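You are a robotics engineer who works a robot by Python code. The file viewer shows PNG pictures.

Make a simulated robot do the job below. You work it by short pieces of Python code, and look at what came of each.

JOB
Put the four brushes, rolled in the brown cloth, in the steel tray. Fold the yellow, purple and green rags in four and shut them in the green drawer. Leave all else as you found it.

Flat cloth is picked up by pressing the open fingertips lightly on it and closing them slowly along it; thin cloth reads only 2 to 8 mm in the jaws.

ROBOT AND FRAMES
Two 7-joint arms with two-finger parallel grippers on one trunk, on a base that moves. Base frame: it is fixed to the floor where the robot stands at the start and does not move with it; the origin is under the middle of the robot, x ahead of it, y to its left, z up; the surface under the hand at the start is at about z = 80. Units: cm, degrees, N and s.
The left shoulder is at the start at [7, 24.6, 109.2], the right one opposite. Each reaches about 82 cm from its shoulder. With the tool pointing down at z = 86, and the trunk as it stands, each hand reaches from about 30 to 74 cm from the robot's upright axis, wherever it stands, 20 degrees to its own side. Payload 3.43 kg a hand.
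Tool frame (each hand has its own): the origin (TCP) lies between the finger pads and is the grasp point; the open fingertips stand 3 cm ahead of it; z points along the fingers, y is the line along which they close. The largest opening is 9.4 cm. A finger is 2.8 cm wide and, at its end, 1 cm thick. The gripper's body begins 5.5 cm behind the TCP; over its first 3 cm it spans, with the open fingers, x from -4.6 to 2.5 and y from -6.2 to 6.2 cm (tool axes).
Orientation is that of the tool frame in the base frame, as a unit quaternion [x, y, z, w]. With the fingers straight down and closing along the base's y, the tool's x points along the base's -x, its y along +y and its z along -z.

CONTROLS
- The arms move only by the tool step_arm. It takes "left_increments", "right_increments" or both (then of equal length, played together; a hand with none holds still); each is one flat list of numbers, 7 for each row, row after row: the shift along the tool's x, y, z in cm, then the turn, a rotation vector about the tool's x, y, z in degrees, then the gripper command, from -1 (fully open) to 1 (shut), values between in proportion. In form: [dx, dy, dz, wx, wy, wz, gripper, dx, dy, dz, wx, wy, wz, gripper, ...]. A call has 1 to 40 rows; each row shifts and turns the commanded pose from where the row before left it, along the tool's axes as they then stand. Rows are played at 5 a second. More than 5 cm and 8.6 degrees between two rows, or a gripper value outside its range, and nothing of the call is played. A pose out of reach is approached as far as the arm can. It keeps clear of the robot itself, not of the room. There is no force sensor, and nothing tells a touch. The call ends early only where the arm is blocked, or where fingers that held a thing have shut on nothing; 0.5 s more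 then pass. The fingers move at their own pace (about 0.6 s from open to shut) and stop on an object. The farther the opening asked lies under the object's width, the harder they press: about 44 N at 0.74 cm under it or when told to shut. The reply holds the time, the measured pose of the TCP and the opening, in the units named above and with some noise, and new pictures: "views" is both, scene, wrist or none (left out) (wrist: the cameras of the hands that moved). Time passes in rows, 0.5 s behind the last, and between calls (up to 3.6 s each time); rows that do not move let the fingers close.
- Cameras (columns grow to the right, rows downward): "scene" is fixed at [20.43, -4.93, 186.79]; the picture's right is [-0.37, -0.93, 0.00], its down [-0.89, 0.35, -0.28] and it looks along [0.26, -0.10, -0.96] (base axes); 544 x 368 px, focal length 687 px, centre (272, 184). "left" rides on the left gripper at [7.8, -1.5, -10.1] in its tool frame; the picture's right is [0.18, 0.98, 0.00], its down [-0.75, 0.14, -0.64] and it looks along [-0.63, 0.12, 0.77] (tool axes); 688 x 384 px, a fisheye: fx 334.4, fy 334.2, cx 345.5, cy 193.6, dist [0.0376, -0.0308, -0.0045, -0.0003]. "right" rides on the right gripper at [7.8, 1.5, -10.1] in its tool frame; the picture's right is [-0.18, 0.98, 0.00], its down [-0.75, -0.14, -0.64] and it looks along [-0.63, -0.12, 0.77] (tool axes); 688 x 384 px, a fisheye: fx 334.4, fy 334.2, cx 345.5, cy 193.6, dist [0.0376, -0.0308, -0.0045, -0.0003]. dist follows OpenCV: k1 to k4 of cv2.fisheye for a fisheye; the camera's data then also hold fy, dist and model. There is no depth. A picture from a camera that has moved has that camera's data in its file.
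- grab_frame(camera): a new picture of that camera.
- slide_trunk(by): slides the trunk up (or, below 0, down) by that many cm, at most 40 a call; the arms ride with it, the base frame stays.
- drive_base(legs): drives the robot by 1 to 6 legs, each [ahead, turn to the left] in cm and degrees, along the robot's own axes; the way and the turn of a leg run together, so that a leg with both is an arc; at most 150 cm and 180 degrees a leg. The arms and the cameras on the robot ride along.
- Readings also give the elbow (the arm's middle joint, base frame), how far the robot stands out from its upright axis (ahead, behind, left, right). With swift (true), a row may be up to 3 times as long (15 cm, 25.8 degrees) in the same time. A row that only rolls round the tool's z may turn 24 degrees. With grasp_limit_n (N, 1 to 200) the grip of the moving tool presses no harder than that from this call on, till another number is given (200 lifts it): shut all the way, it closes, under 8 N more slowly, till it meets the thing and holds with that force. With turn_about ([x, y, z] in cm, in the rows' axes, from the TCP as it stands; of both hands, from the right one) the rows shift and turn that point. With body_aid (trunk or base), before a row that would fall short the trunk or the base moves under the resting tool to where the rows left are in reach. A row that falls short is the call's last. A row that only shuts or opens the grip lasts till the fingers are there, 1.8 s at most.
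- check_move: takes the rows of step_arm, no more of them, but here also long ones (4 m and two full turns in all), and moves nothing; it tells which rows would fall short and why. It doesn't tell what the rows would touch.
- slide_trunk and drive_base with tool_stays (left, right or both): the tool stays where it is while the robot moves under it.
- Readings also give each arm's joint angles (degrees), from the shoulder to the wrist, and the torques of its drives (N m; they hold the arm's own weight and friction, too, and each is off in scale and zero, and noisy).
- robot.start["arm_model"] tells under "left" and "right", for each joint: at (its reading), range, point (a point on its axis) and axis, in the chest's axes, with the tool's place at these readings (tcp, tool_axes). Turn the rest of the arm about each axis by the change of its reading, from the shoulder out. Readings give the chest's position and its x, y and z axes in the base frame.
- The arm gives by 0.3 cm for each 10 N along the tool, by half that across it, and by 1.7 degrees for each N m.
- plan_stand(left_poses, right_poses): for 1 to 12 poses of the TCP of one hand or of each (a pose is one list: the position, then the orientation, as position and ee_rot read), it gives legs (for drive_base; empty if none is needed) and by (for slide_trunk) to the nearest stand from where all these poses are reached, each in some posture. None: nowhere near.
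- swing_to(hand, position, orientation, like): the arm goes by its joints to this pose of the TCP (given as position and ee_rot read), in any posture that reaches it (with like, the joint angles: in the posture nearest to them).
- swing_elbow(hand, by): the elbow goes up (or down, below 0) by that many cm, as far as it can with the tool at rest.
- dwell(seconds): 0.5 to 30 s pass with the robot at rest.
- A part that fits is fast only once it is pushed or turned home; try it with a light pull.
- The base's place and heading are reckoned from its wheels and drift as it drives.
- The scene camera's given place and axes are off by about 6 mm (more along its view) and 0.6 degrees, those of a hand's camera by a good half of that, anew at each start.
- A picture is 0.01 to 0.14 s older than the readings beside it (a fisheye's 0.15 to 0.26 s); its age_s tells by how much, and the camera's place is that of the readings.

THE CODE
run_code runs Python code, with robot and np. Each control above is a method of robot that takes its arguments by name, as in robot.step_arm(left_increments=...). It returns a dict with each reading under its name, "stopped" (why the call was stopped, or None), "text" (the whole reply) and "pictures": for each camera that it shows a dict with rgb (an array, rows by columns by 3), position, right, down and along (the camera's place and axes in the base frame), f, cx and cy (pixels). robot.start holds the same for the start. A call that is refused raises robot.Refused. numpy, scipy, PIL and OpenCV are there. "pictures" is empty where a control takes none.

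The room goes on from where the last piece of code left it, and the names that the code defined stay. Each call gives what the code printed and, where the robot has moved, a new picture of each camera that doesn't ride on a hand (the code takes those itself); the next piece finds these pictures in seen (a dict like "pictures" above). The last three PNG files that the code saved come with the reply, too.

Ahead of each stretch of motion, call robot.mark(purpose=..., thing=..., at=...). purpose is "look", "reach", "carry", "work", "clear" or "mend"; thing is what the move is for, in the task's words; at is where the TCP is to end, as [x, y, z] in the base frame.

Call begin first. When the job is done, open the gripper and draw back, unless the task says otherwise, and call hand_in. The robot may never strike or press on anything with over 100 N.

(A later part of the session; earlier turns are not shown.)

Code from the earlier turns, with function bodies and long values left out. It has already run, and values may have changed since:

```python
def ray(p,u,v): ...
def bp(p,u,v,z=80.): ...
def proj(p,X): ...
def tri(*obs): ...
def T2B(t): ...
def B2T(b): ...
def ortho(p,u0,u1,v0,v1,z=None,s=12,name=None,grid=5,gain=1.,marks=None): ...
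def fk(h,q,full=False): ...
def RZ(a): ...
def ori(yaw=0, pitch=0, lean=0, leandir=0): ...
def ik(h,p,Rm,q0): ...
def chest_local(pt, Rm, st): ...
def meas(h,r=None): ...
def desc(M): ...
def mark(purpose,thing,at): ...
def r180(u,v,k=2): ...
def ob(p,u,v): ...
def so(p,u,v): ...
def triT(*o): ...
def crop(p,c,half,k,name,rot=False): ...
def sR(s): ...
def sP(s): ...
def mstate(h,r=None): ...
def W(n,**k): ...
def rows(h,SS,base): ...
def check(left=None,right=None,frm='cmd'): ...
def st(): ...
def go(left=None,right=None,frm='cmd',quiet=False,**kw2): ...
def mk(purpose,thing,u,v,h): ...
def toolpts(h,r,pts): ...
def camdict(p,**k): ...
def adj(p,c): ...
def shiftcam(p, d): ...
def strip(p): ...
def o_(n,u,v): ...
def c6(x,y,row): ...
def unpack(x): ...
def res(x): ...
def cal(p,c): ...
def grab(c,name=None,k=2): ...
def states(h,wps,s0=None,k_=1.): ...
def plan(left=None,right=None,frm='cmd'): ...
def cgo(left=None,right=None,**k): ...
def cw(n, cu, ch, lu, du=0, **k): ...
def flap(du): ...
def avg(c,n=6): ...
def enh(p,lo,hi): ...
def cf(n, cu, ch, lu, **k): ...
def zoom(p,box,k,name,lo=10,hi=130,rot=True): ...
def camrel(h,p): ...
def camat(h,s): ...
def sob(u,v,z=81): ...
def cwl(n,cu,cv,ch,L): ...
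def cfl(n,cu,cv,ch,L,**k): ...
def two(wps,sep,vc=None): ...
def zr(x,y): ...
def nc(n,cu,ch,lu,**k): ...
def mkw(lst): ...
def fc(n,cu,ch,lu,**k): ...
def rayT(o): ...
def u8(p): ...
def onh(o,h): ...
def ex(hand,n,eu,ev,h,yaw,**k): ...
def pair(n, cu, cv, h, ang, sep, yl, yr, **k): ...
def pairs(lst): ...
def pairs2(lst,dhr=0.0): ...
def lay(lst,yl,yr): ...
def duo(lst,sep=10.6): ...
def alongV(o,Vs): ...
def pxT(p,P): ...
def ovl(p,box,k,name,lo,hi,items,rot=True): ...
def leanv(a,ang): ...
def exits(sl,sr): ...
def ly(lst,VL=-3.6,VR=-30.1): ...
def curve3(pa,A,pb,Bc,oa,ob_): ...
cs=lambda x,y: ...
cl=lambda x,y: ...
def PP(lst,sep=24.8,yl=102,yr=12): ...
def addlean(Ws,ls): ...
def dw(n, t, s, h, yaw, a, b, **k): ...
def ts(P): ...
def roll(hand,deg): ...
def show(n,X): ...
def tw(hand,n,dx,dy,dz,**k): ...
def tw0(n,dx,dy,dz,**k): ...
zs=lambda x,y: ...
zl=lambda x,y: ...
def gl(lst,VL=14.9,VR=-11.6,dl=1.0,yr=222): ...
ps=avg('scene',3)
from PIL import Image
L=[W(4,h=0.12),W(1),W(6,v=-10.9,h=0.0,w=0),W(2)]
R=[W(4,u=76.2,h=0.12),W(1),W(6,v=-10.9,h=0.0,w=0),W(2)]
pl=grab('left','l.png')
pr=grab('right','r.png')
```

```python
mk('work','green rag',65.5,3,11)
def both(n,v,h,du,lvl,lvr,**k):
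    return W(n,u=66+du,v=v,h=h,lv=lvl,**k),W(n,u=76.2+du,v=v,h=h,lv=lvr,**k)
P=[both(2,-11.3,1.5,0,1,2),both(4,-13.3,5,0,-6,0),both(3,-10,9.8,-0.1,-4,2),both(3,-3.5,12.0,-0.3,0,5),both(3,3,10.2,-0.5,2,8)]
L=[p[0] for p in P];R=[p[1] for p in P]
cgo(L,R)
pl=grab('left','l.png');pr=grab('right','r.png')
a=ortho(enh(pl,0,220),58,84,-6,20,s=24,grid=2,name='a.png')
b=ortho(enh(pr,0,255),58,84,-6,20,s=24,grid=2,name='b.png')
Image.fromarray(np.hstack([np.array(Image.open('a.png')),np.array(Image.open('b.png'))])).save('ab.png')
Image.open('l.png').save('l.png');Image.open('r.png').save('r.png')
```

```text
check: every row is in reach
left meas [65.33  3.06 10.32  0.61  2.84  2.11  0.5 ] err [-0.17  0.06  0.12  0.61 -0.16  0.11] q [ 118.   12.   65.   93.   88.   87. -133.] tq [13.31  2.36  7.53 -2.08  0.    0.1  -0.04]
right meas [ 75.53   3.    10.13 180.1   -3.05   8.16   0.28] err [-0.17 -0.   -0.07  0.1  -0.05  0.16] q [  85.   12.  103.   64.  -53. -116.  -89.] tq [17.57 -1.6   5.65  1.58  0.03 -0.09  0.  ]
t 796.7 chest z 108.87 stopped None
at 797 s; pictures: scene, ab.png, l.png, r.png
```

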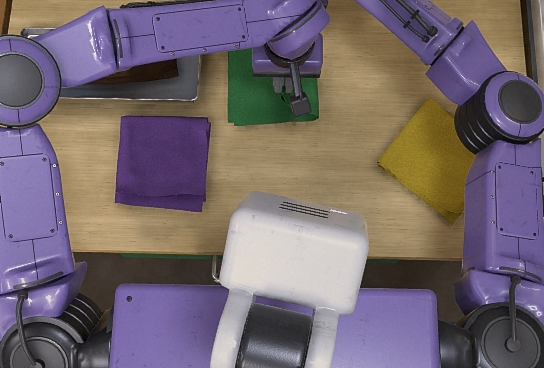

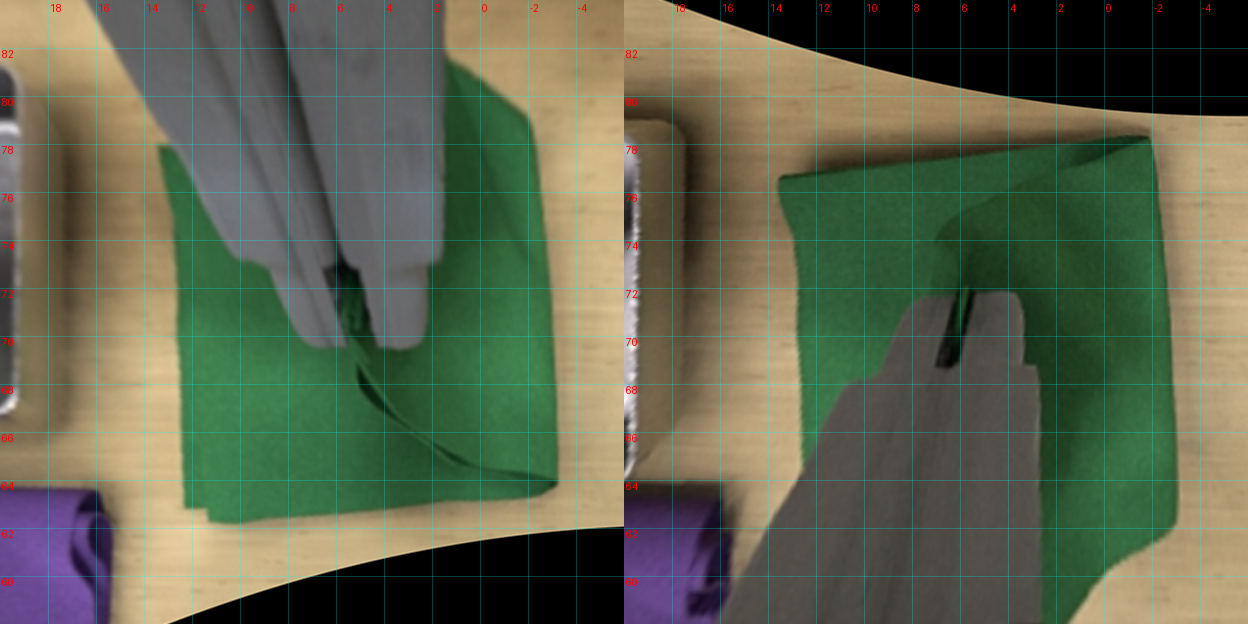

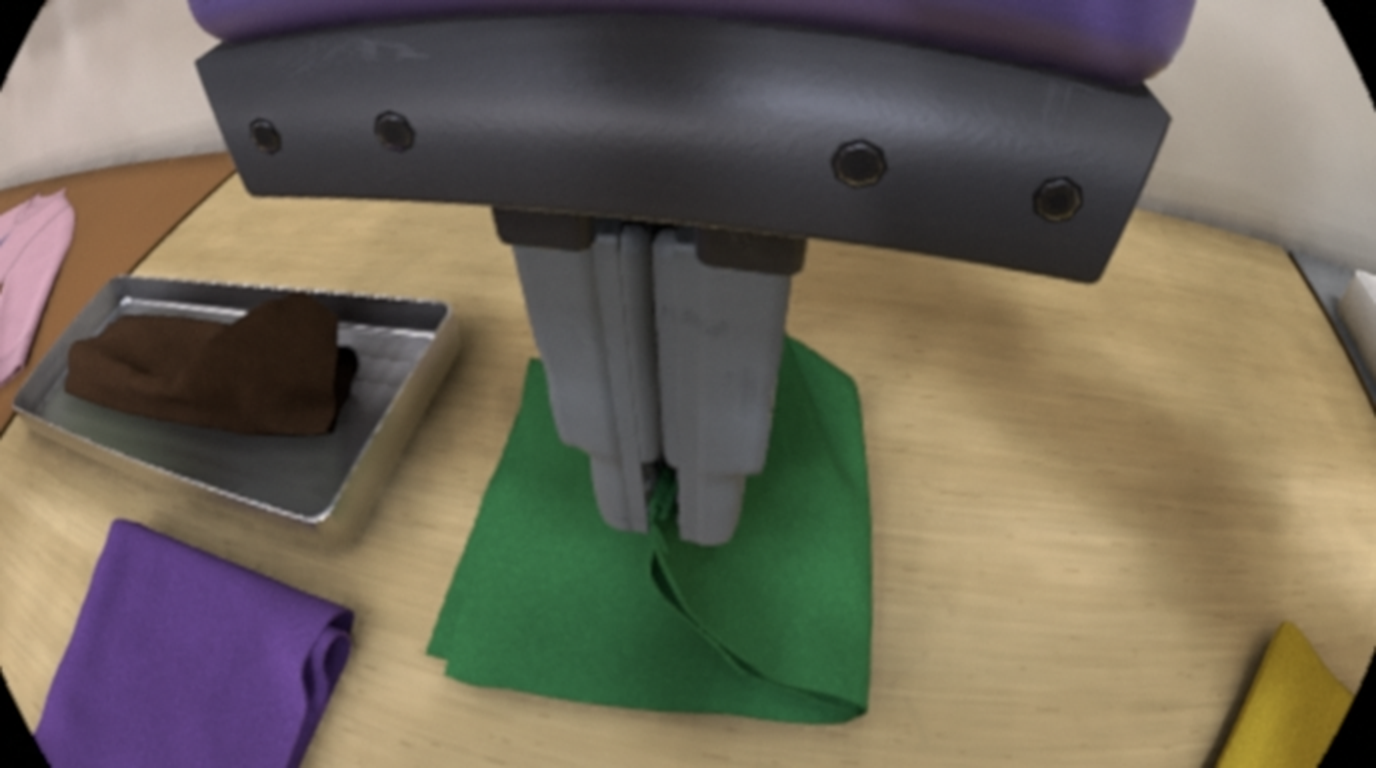

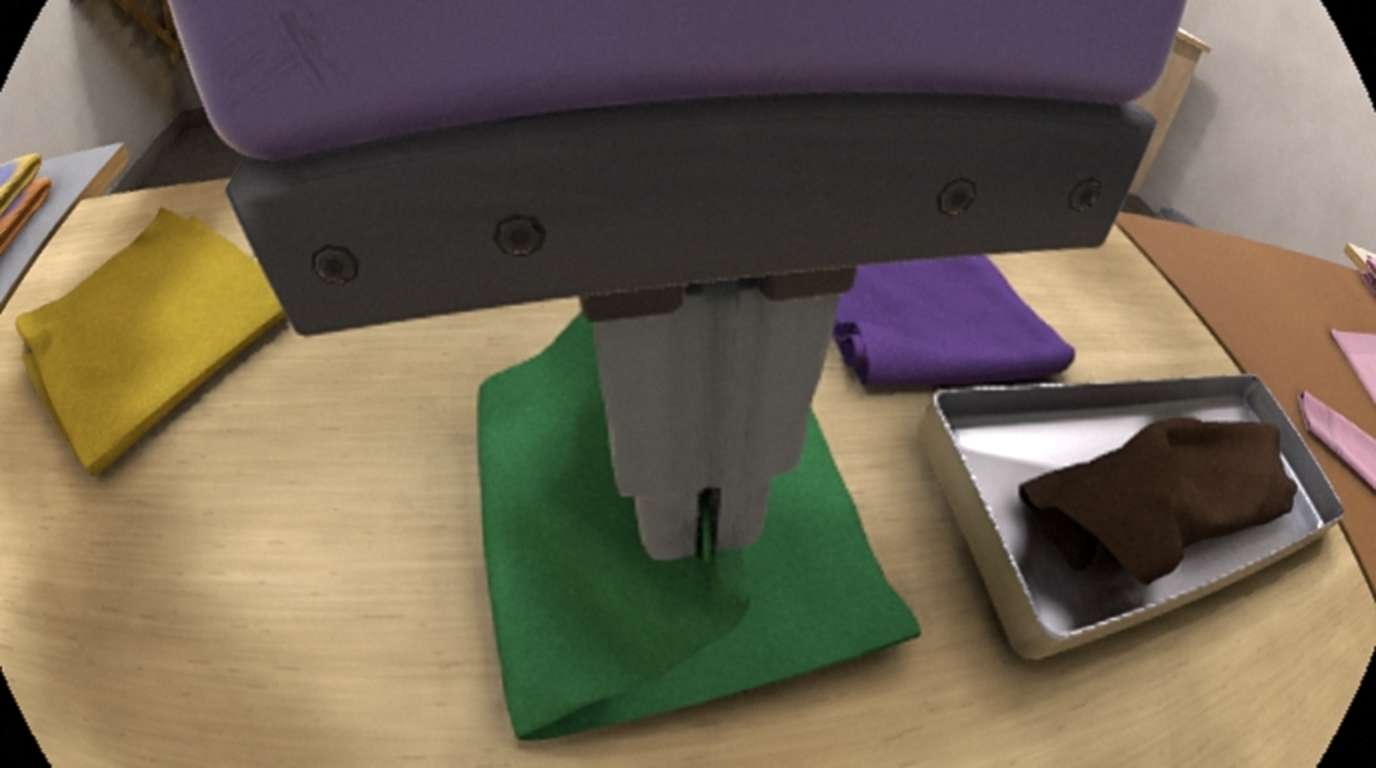

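```python
mk('work','green rag',64.5,10.1,1.3)
L=[W(3,u=64.9,v=7.7,h=6.2,lv=4),W(3,u=64.6,v=9.7,h=3.2,lv=5),W(3,u=64.5,v=10.0,h=1.3,lv=5)]
R=[W(3,u=75.1,v=8.1,h=6.2,lv=9),W(3,u=74.9,v=10.2,h=3.2,lv=10),W(3,u=74.8,v=10.5,h=1.3,lv=10)]
cgo(L,R)
pl=grab('left','l.png');pr=grab('right','r.png')
def ab(u0,u1,v0,v1,s=24,z=None):
    ortho(enh(pl,0,220),u0,u1,v0,v1,s=s,grid=2,name='a.png',z=z)
    ortho(enh(pr,0,255),u0,u1,v0,v1,s=s,grid=2,name='b.png',z=z)
    Image.fromarray(np.hstack([np.array(Image.open('a.png')),np.array(Image.open('b.png'))])).save('ab.png')
    Image.open('l.png').save('l.png');Image.open('r.png').save('r.png')
ab(58,84,-6,20)
```

```text
check: every row is in reach
left meas [64.25 10.07  1.53  0.48  2.94  5.05  0.5 ] err [-0.25  0.07  0.23  0.48 -0.06  0.05] q [ 113.   20.   57.  103.   80.   78. -127.] tq [12.05  0.68  7.26 -0.97  0.02  0.02  0.  ]
right meas [ 74.58  10.5    1.33 180.05  -3.21  10.12   0.28] err [-0.22  0.    0.03  0.05 -0.21  0.12] q [  77.    0.  101.   54.  -66. -103.  -96.] tq [16.32 -1.63  5.14  2.73 -0.16 -0.13  0.02]
t 799.0 chest z 108.89 stopped None
at 799 s; pictures: scene, ab.png, l.png, r.png
```

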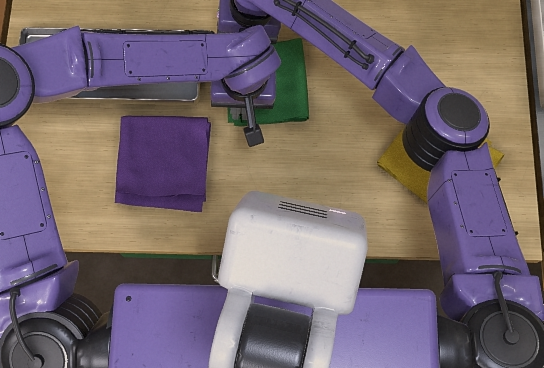

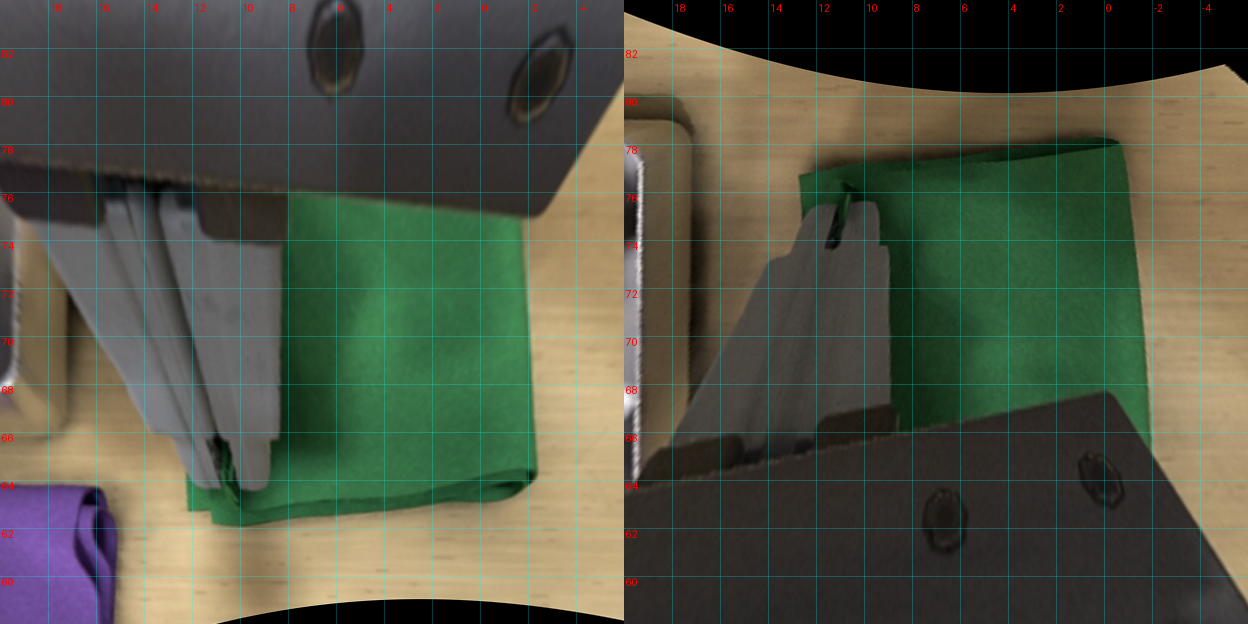

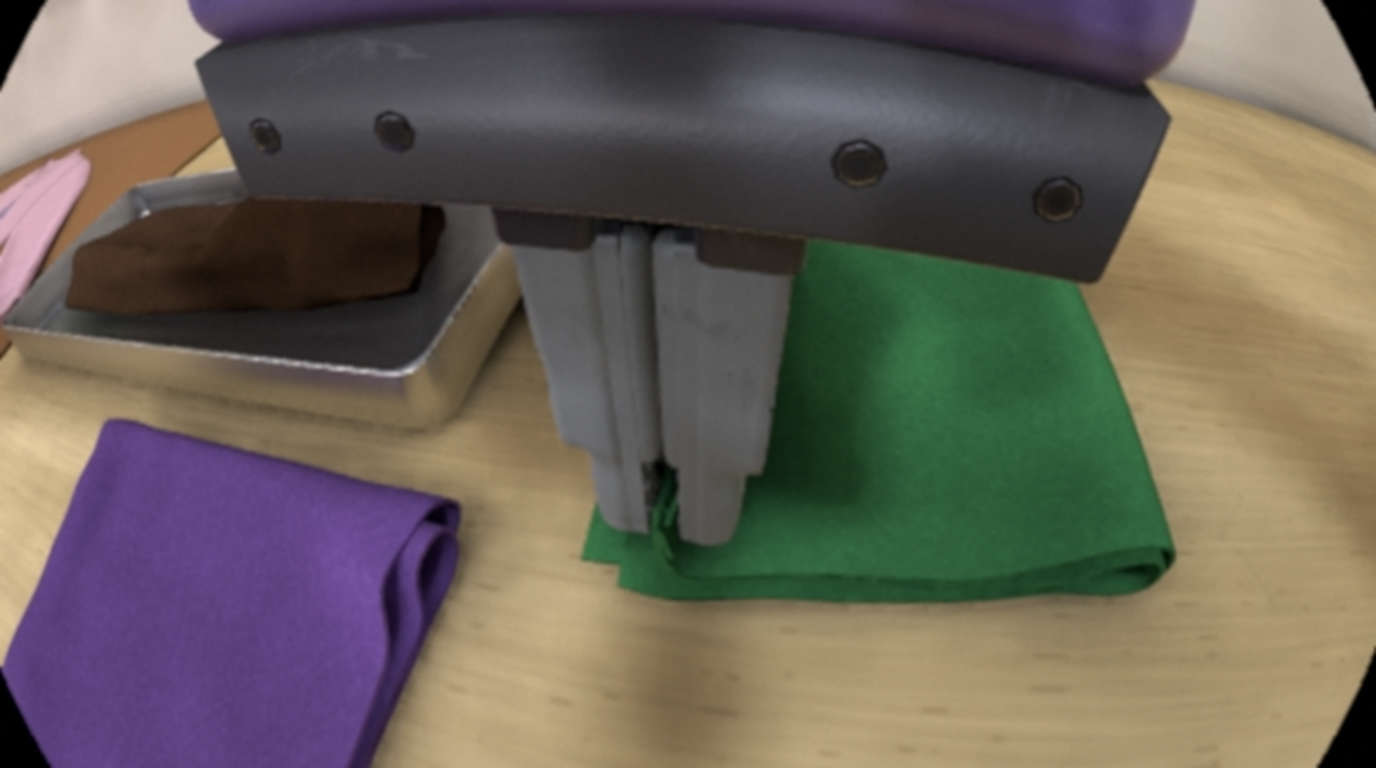

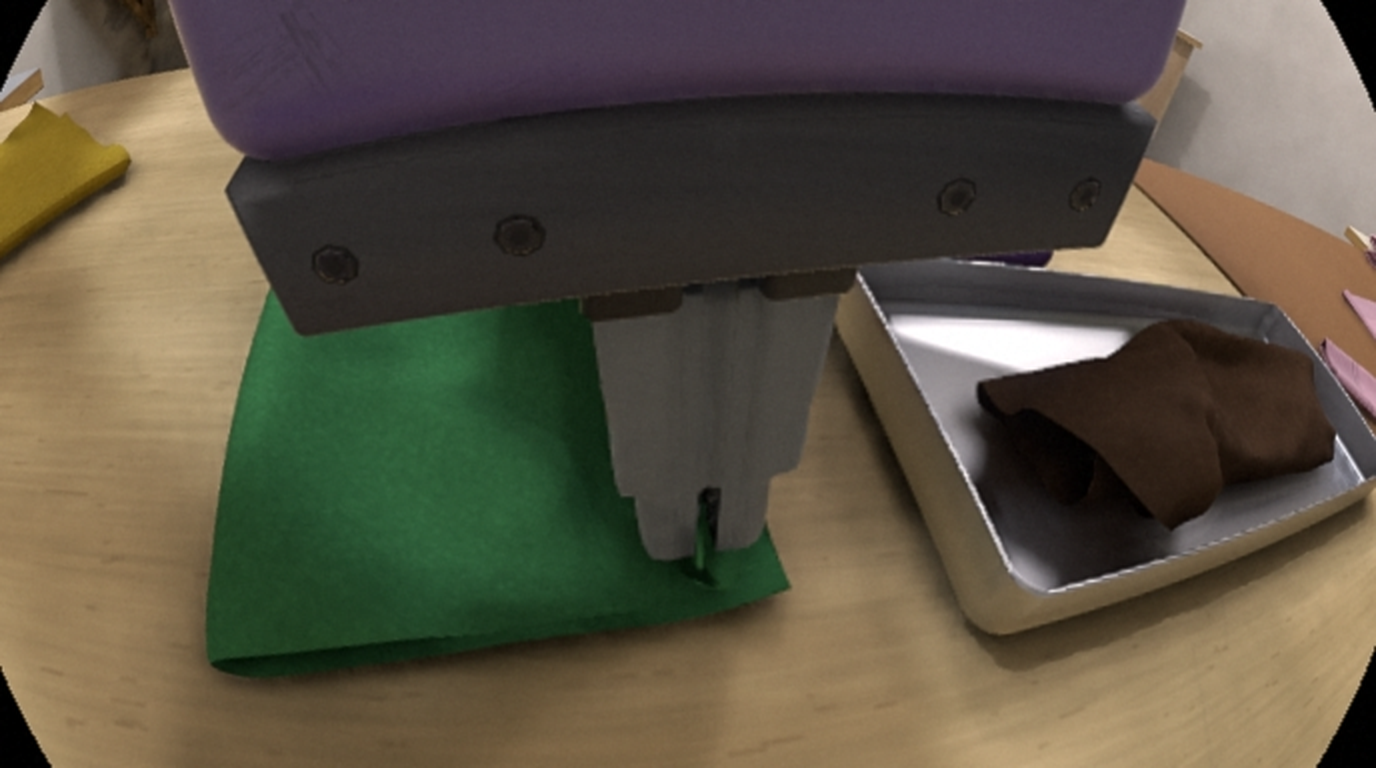

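```python
mk('clear','green rag',64,12.5,7)
L=[W(3,v=10.8,h=1.4,w=2.4),W(3,v=12.4,h=1.4),W(2,v=12.8,h=3.5,w=2.8),W(3,u=66,v=12.5,h=7,lu=2,lv=0,w=3.8)]
R=[W(3,v=11.3,h=1.4,w=2.4),W(3,v=12.6,h=1.4,lv=12),W(2,v=12.8,h=3.5,lv=13),W(3,u=77,v=7,h=10,lu=-2,lv=10)]
cgo(L,R)
pl=grab('left','l.png');pr=grab('right','r.png')
ab(58,84,-6,20,z=80.5)
```

```text
check: every row is in reach
left meas [65.67 12.65  7.21  0.61  2.34  0.02  3.82] err [-0.33  0.15  0.21  0.61  0.34  0.02] q [ 118.   29.   59.  105.   85.   81. -136.] tq [13.45  1.42  7.72 -1.78 -0.16 -0.07 -0.06]
right meas [ 76.81   7.08   9.98 180.19  -2.14   9.98   2.38] err [-0.19  0.08 -0.02  0.19 -0.14 -0.02] q [  85.    4.  105.   55.  -58. -113.  -93.] tq [17.87 -1.58  5.02  2.1   0.19 -0.11 -0.02]
t 801.8 chest z 108.97 stopped None
at 802 s; pictures: scene, ab.png, l.png, r.png
```

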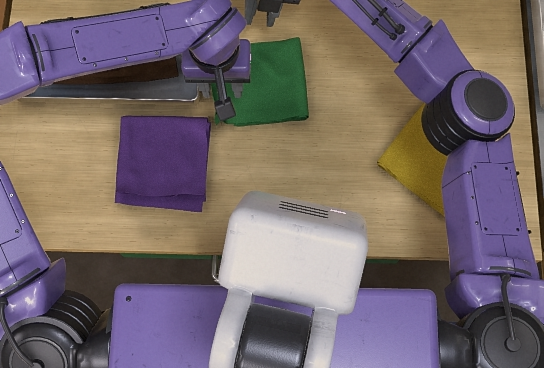

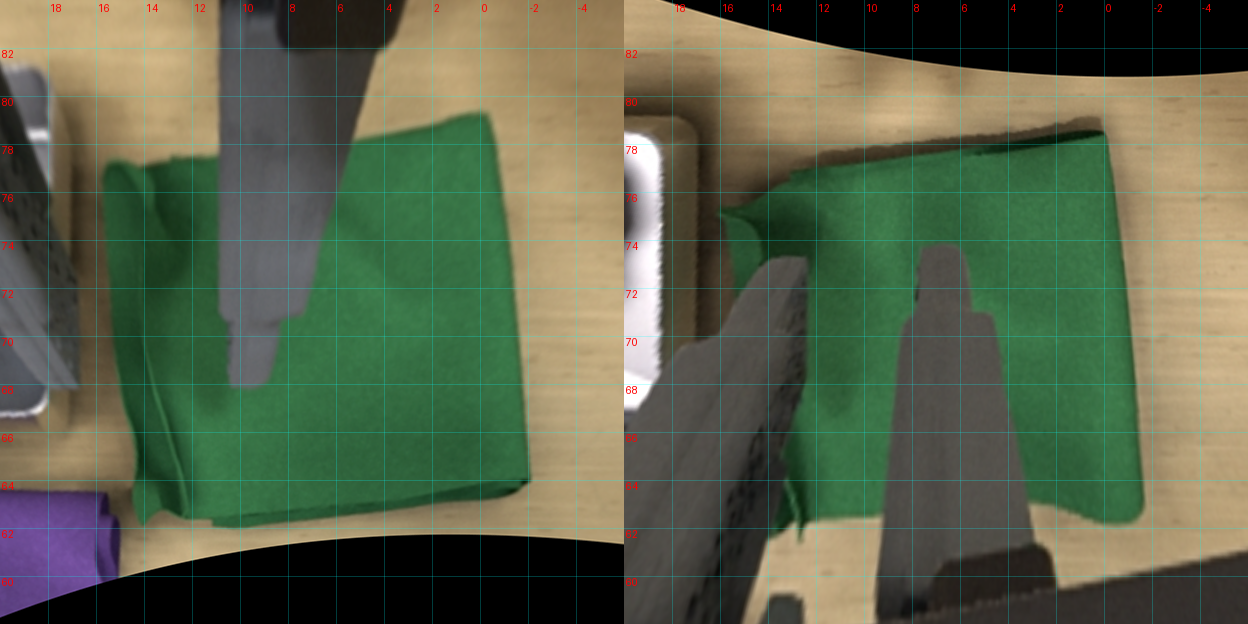

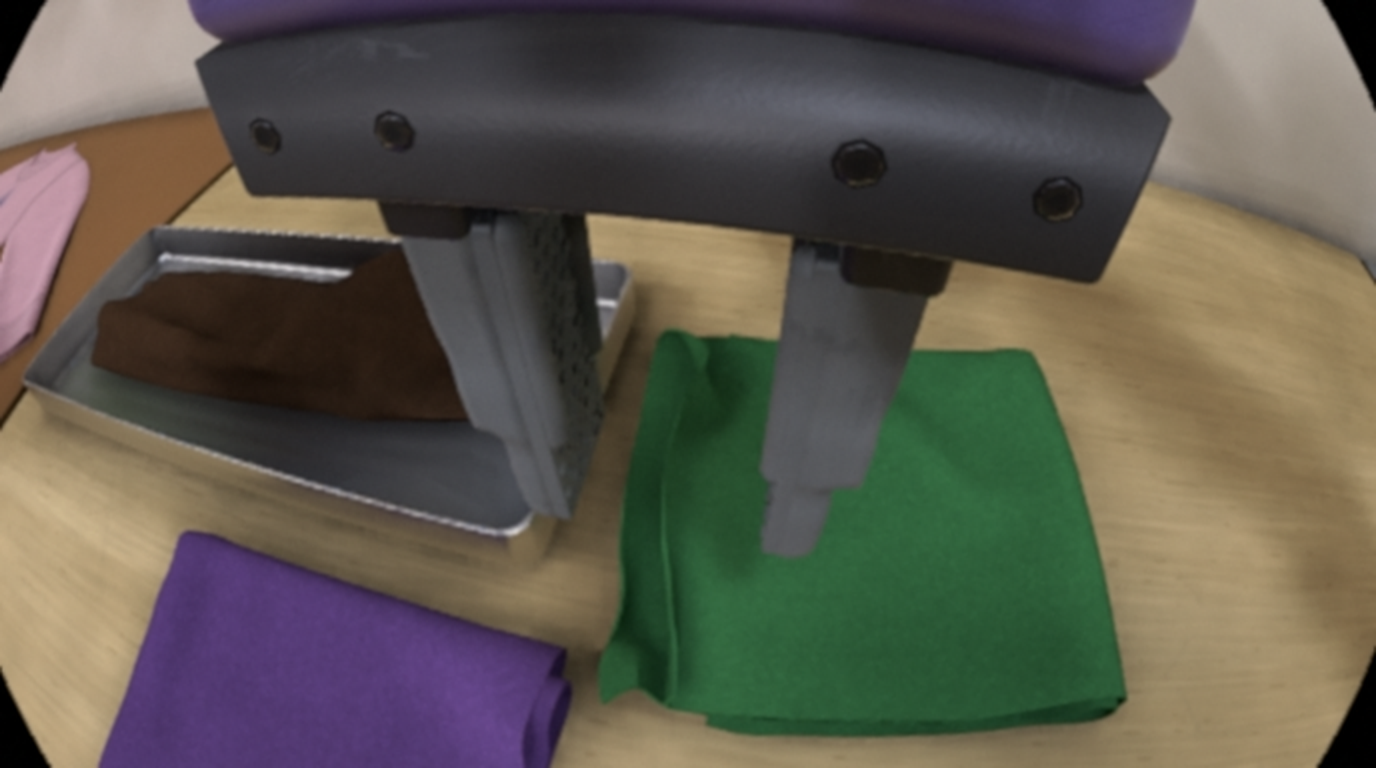

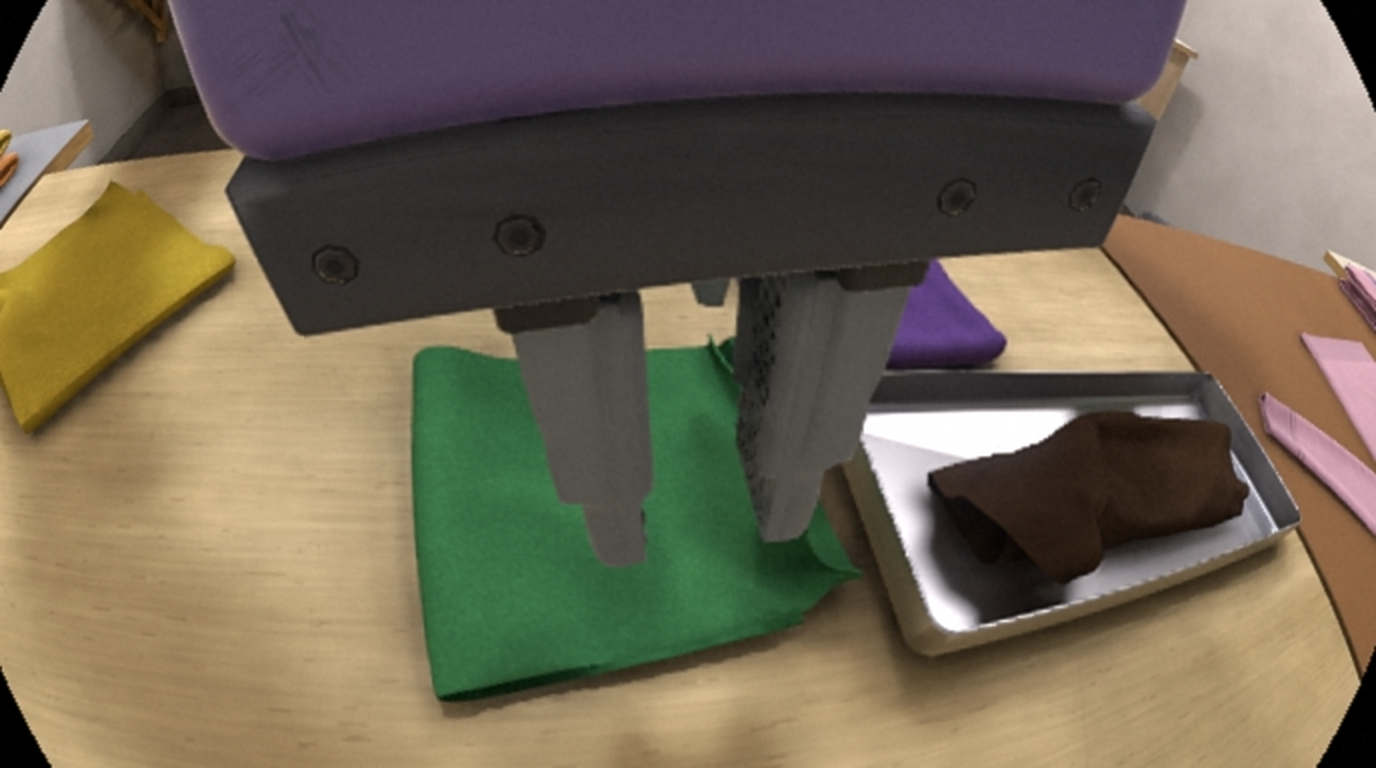

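```python
mk('reach','green rag',63.7,5.7,3.5)
L=[W(4,u=61,v=21,h=12,yaw=25,lu=0,lv=0),W(9,u=53,v=31,h=14,yaw=90,lu=0,lv=-5,w=5)]
R=[W(4,u=75,v=4,h=10,yaw=160,lu=0,lv=7,w=3.8),W(6,u=66,v=5,h=7,yaw=112,lu=5,lv=2),W(3,u=63.7,v=5.7,h=3.5,yaw=95.5,**leanv(7,5.5))]
cgo(L,R)
pr=grab('right','r.png')
ortho(enh(pr,0,255),56,82,-6,20,s=30,grid=2,name='b.png',z=80.3)
```

```text
check: every row is in reach
left meas [52.43 30.99 14.13 90.65  0.23 -5.08  5.11] err [-0.57 -0.01  0.13  0.65  0.23 -0.08] q [149.  84.  45. 137.  70. 112. -75.] tq [ 6.1  -8.92  7.19 -1.12 -0.03 -0.17  0.01]
right meas [63.48  5.73  3.5  95.65  7.    0.77  3.88] err [-0.22  0.03  0.    0.15  0.03  0.1 ] q [ 93.  18.  81. 100. -66. -96.  16.] tq [14.29 -0.96  6.85  0.29 -0.1  -0.24 -0.06]
t 805.5 chest z 108.97 stopped None
at 806 s; pictures: scene, r.png, b.png
```

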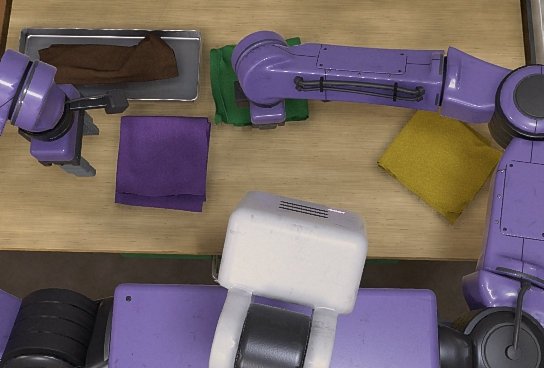

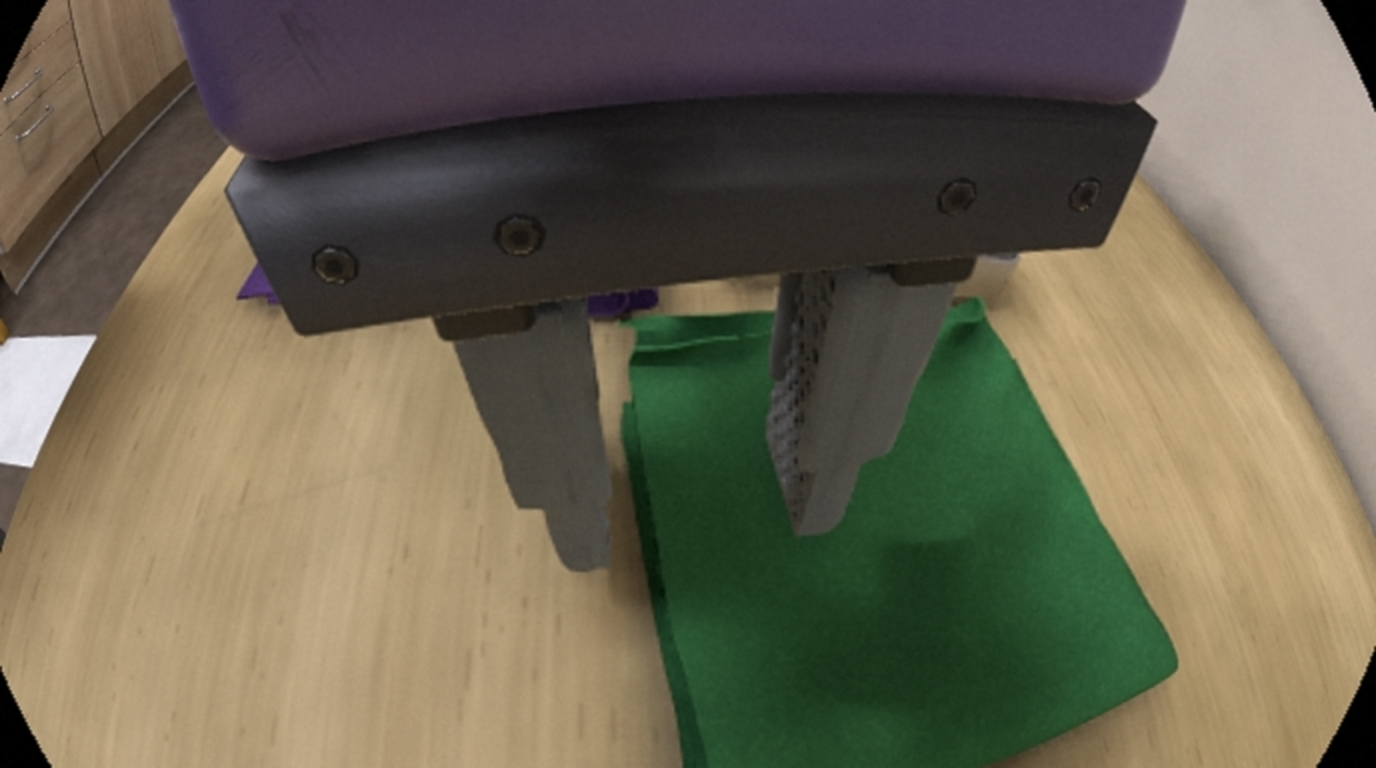

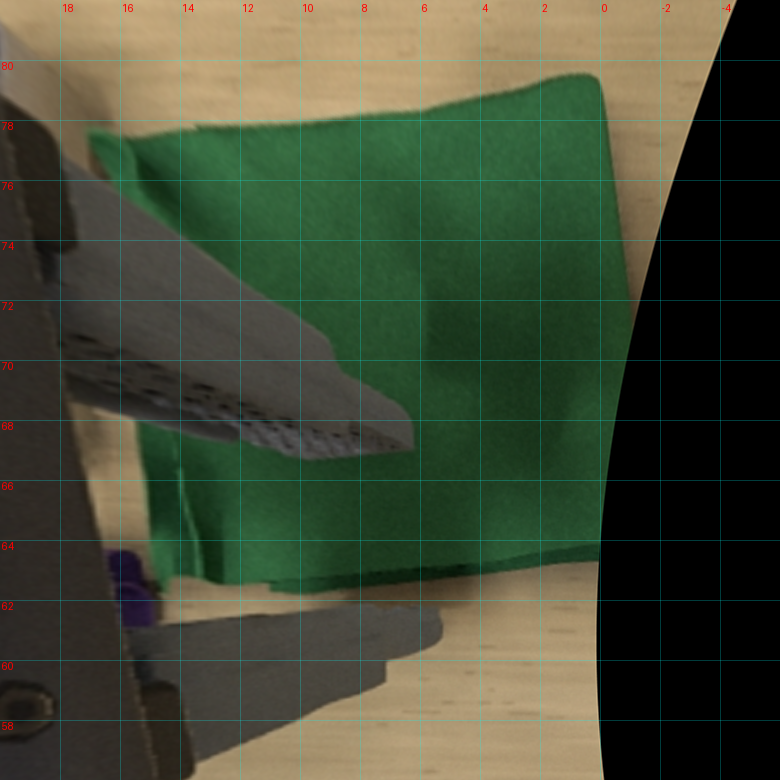

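```python
mk('reach','green rag',65.8,5.9,0.1)
R=[W(4,u=64.05,h=0.15),W(1),W(7,u=65.75,v=5.87,h=0.12,w=0),W(2)]
cgo(None,R,grasp_limit_n=20)
pr=grab('right','r0.png')
mk('carry','green rag',66,5.9,5)
cgo(None,[W(5,u=66.2,h=5,lu=2,lv=0)])
pr=grab('right','r.png');pl=grab('left','l.png')
```

```text
check: every row is in reach
left meas [52.4  30.98 14.15 90.65  0.23 -5.08  5.11] err [-0.6  -0.02  0.15  0.65  0.23 -0.08] q [149.  84.  45. 137.  70. 112. -75.] tq [ 6.52 -8.25  6.92 -0.96 -0.07 -0.07 -0.05]
right meas [65.45  5.95  0.22 95.81  6.78  0.64  1.01] err [-0.3   0.08  0.1   0.31 -0.18 -0.03] q [ 90.  16.  80.  94. -70. -93.  12.] tq [13.72 -1.05  6.19  0.21 -0.24 -0.21 -0.04]
t 809.1 chest z 108.73 stopped None
check: every row is in reach
left meas [52.45 30.98 14.13 90.65  0.23 -5.08  5.11] err [-0.55 -0.02  0.13  0.65  0.23 -0.08] q [149.  84.  45. 137.  70. 112. -75.] tq [ 6.49 -8.32  6.83 -0.99 -0.12 -0.08  0.  ]
right meas [65.99  5.94  5.03 95.77  1.91  0.07  0.98] err [-0.21  0.07  0.03  0.27 -0.09  0.07] q [  94.   14.   83.   90.  -57. -100.   10.] tq [15.22 -0.87  6.89 -0.08  0.01 -0.31 -0.02]
t 810.7 chest z 108.9 stopped None
at 811 s; pictures: scene, r0.png, r.png, l.png
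```

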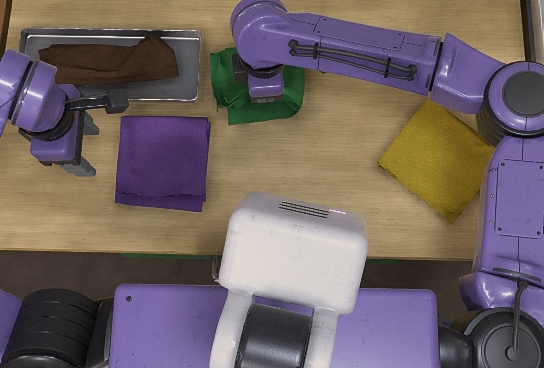

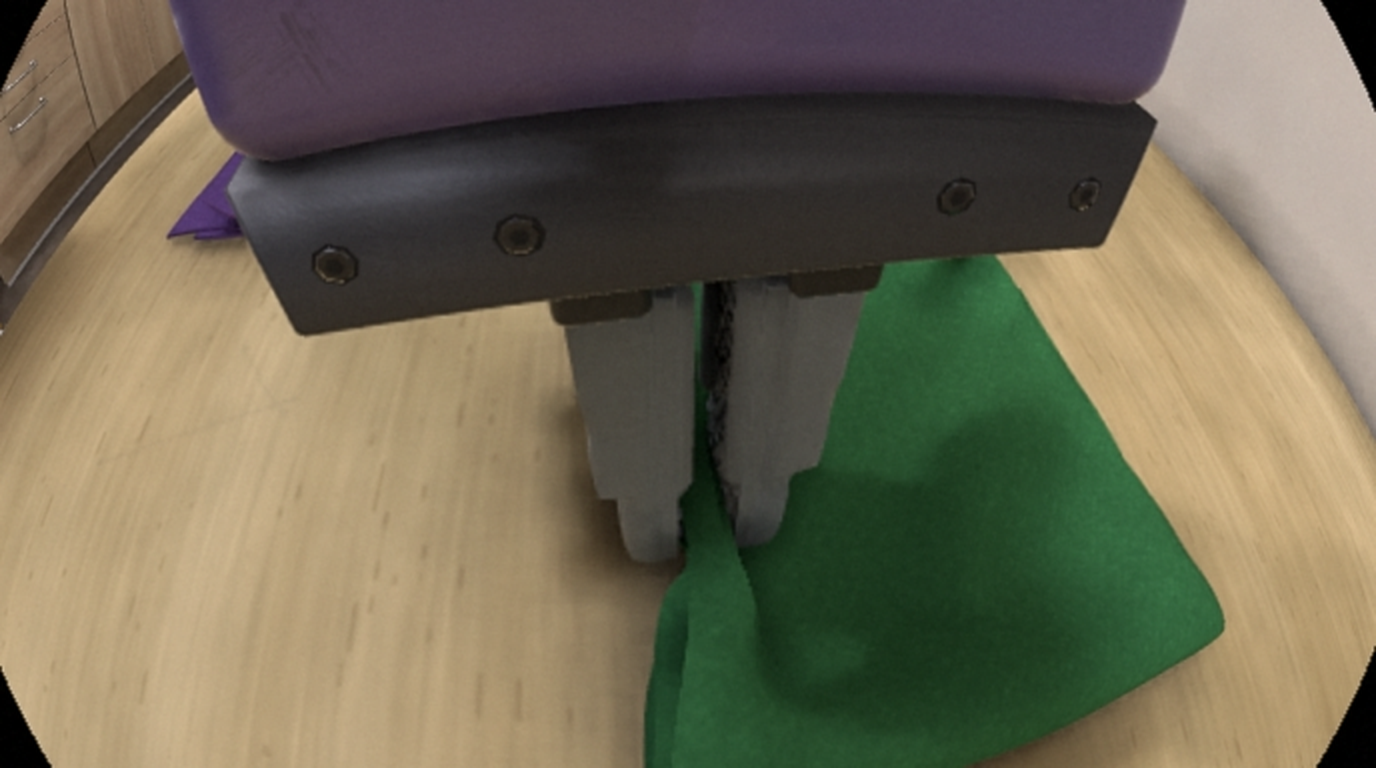

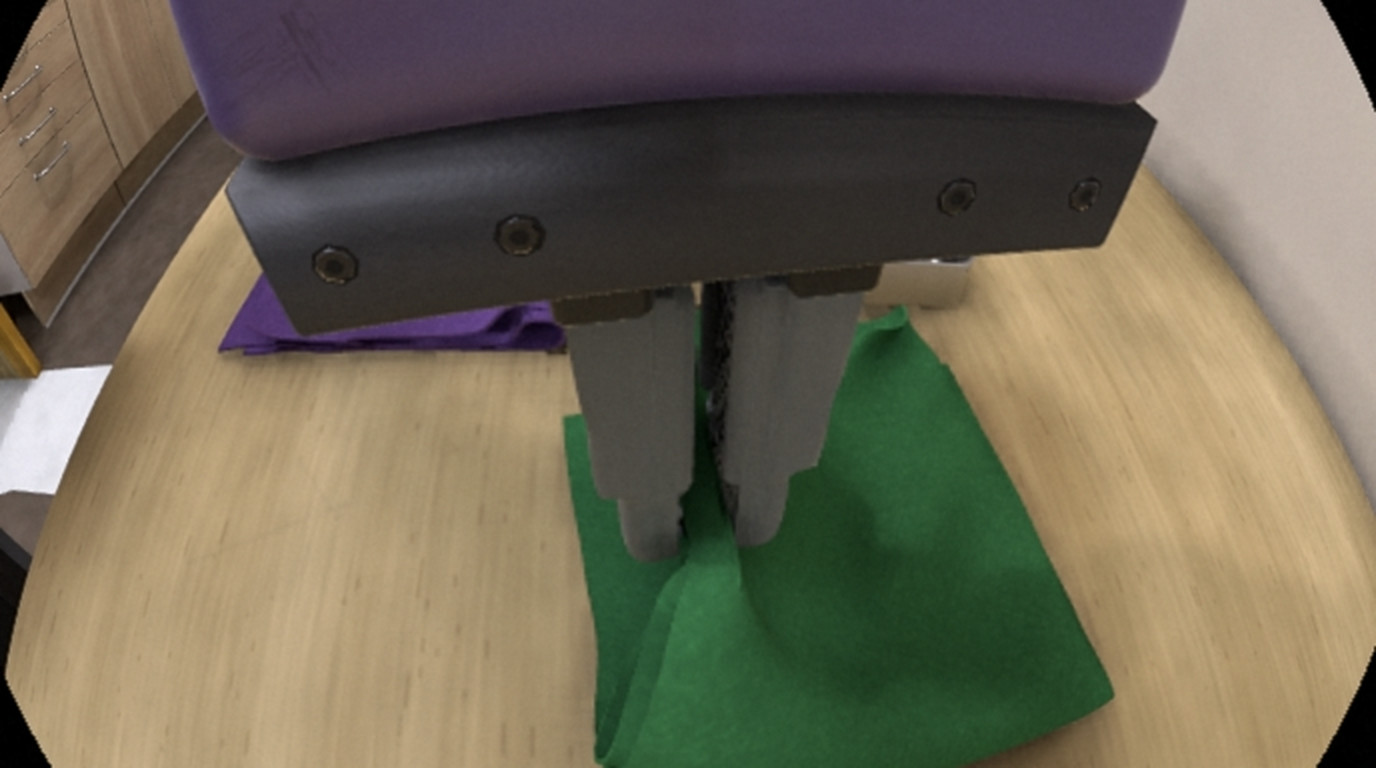

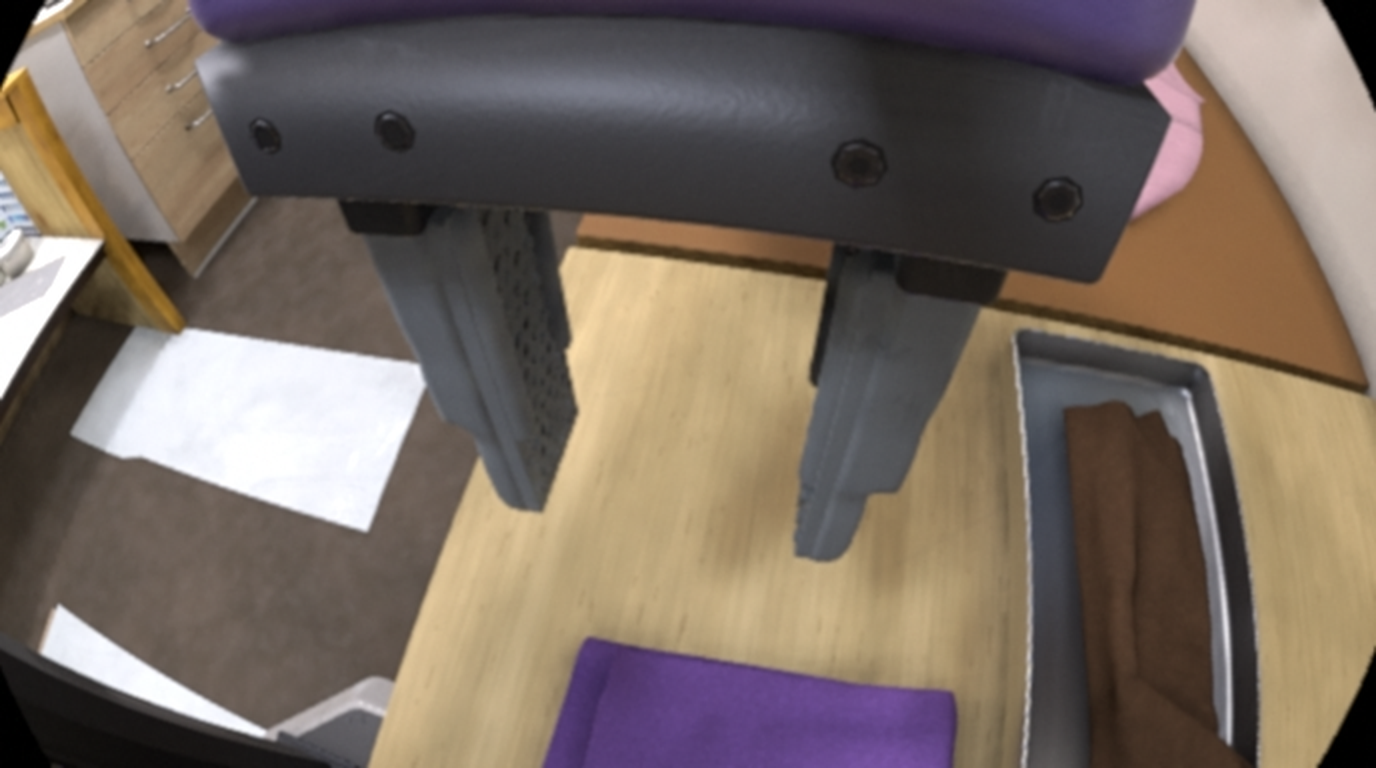

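```python
mk('mend','green rag',64.2,5.7,4)
R=[W(5,u=65.6,v=5.85,h=0.55,lu=2),W(4,u=64.3,v=5.7,w=3.6),W(3,u=64.2,h=4.5,lu=0)]
cgo(None,R)
pr=grab('right','r.png')
```

```text
check: every row is in reach
left meas [52.45 30.98 14.13 90.65  0.23 -5.08  5.11] err [-0.55 -0.02  0.13  0.65  0.23 -0.08] q [149.  84.  45. 137.  70. 112. -75.] tq [ 6.4  -7.97  6.98 -0.99 -0.1  -0.08 -0.01]
right meas [63.96  5.76  4.51 95.77  0.06  0.1   3.61] err [-0.24  0.06  0.01  0.27  0.06  0.1 ] q [  94.   16.   82.   93.  -56. -100.   12.] tq [14.89 -0.23  6.94  0.01  0.07 -0.29 -0.01]
t 813.6 chest z 108.96 stopped None
at 814 s; pictures: scene, r.png
```

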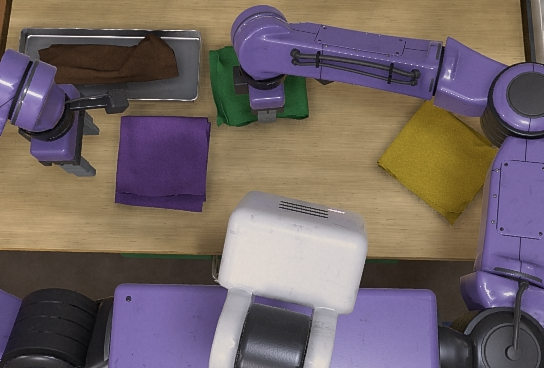

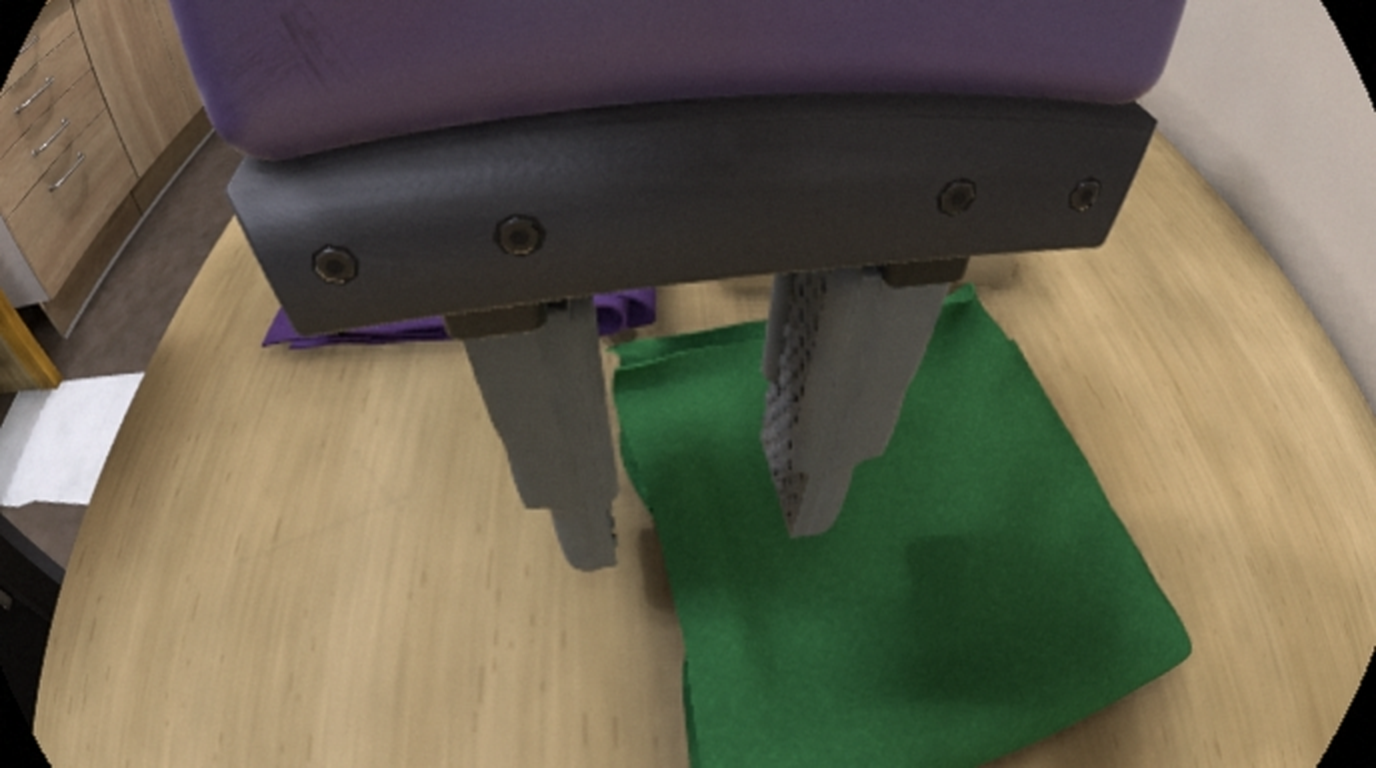

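```python
mk('reach','green rag',70.9,0.1,3.5)
R=[W(6,u=67.5,v=2.5,h=5.5,yaw=141,w=3.8),W(6,u=71.1,v=0.1,h=3.5,yaw=187,**leanv(2,97))]
cgo(None,R)
pr=grab('right','r.png')
ortho(enh(pr,0,255),56,82,-8,18,s=30,grid=2,name='b.png',z=80.7)
```

```text
check: every row is in reach
left meas [52.44 30.97 14.14 90.65  0.23 -5.08  5.11] err [-0.56 -0.03  0.14  0.65  0.23 -0.08] q [149.  84.  45. 137.  70. 112. -75.] tq [ 6.4  -8.73  6.85 -1.   -0.12 -0.09 -0.04]
right meas [ 70.89   0.17   3.49 187.    -0.59   2.22   3.91] err [-0.21  0.07 -0.01  0.   -0.35  0.23] q [  78.   21.  100.   83.  -63. -113.  -89.] tq [15.27 -0.93  6.9   1.87 -0.07 -0.05 -0.04]
t 816.9 chest z 108.91 stopped None
at 817 s; pictures: scene, r.png, b.png
```

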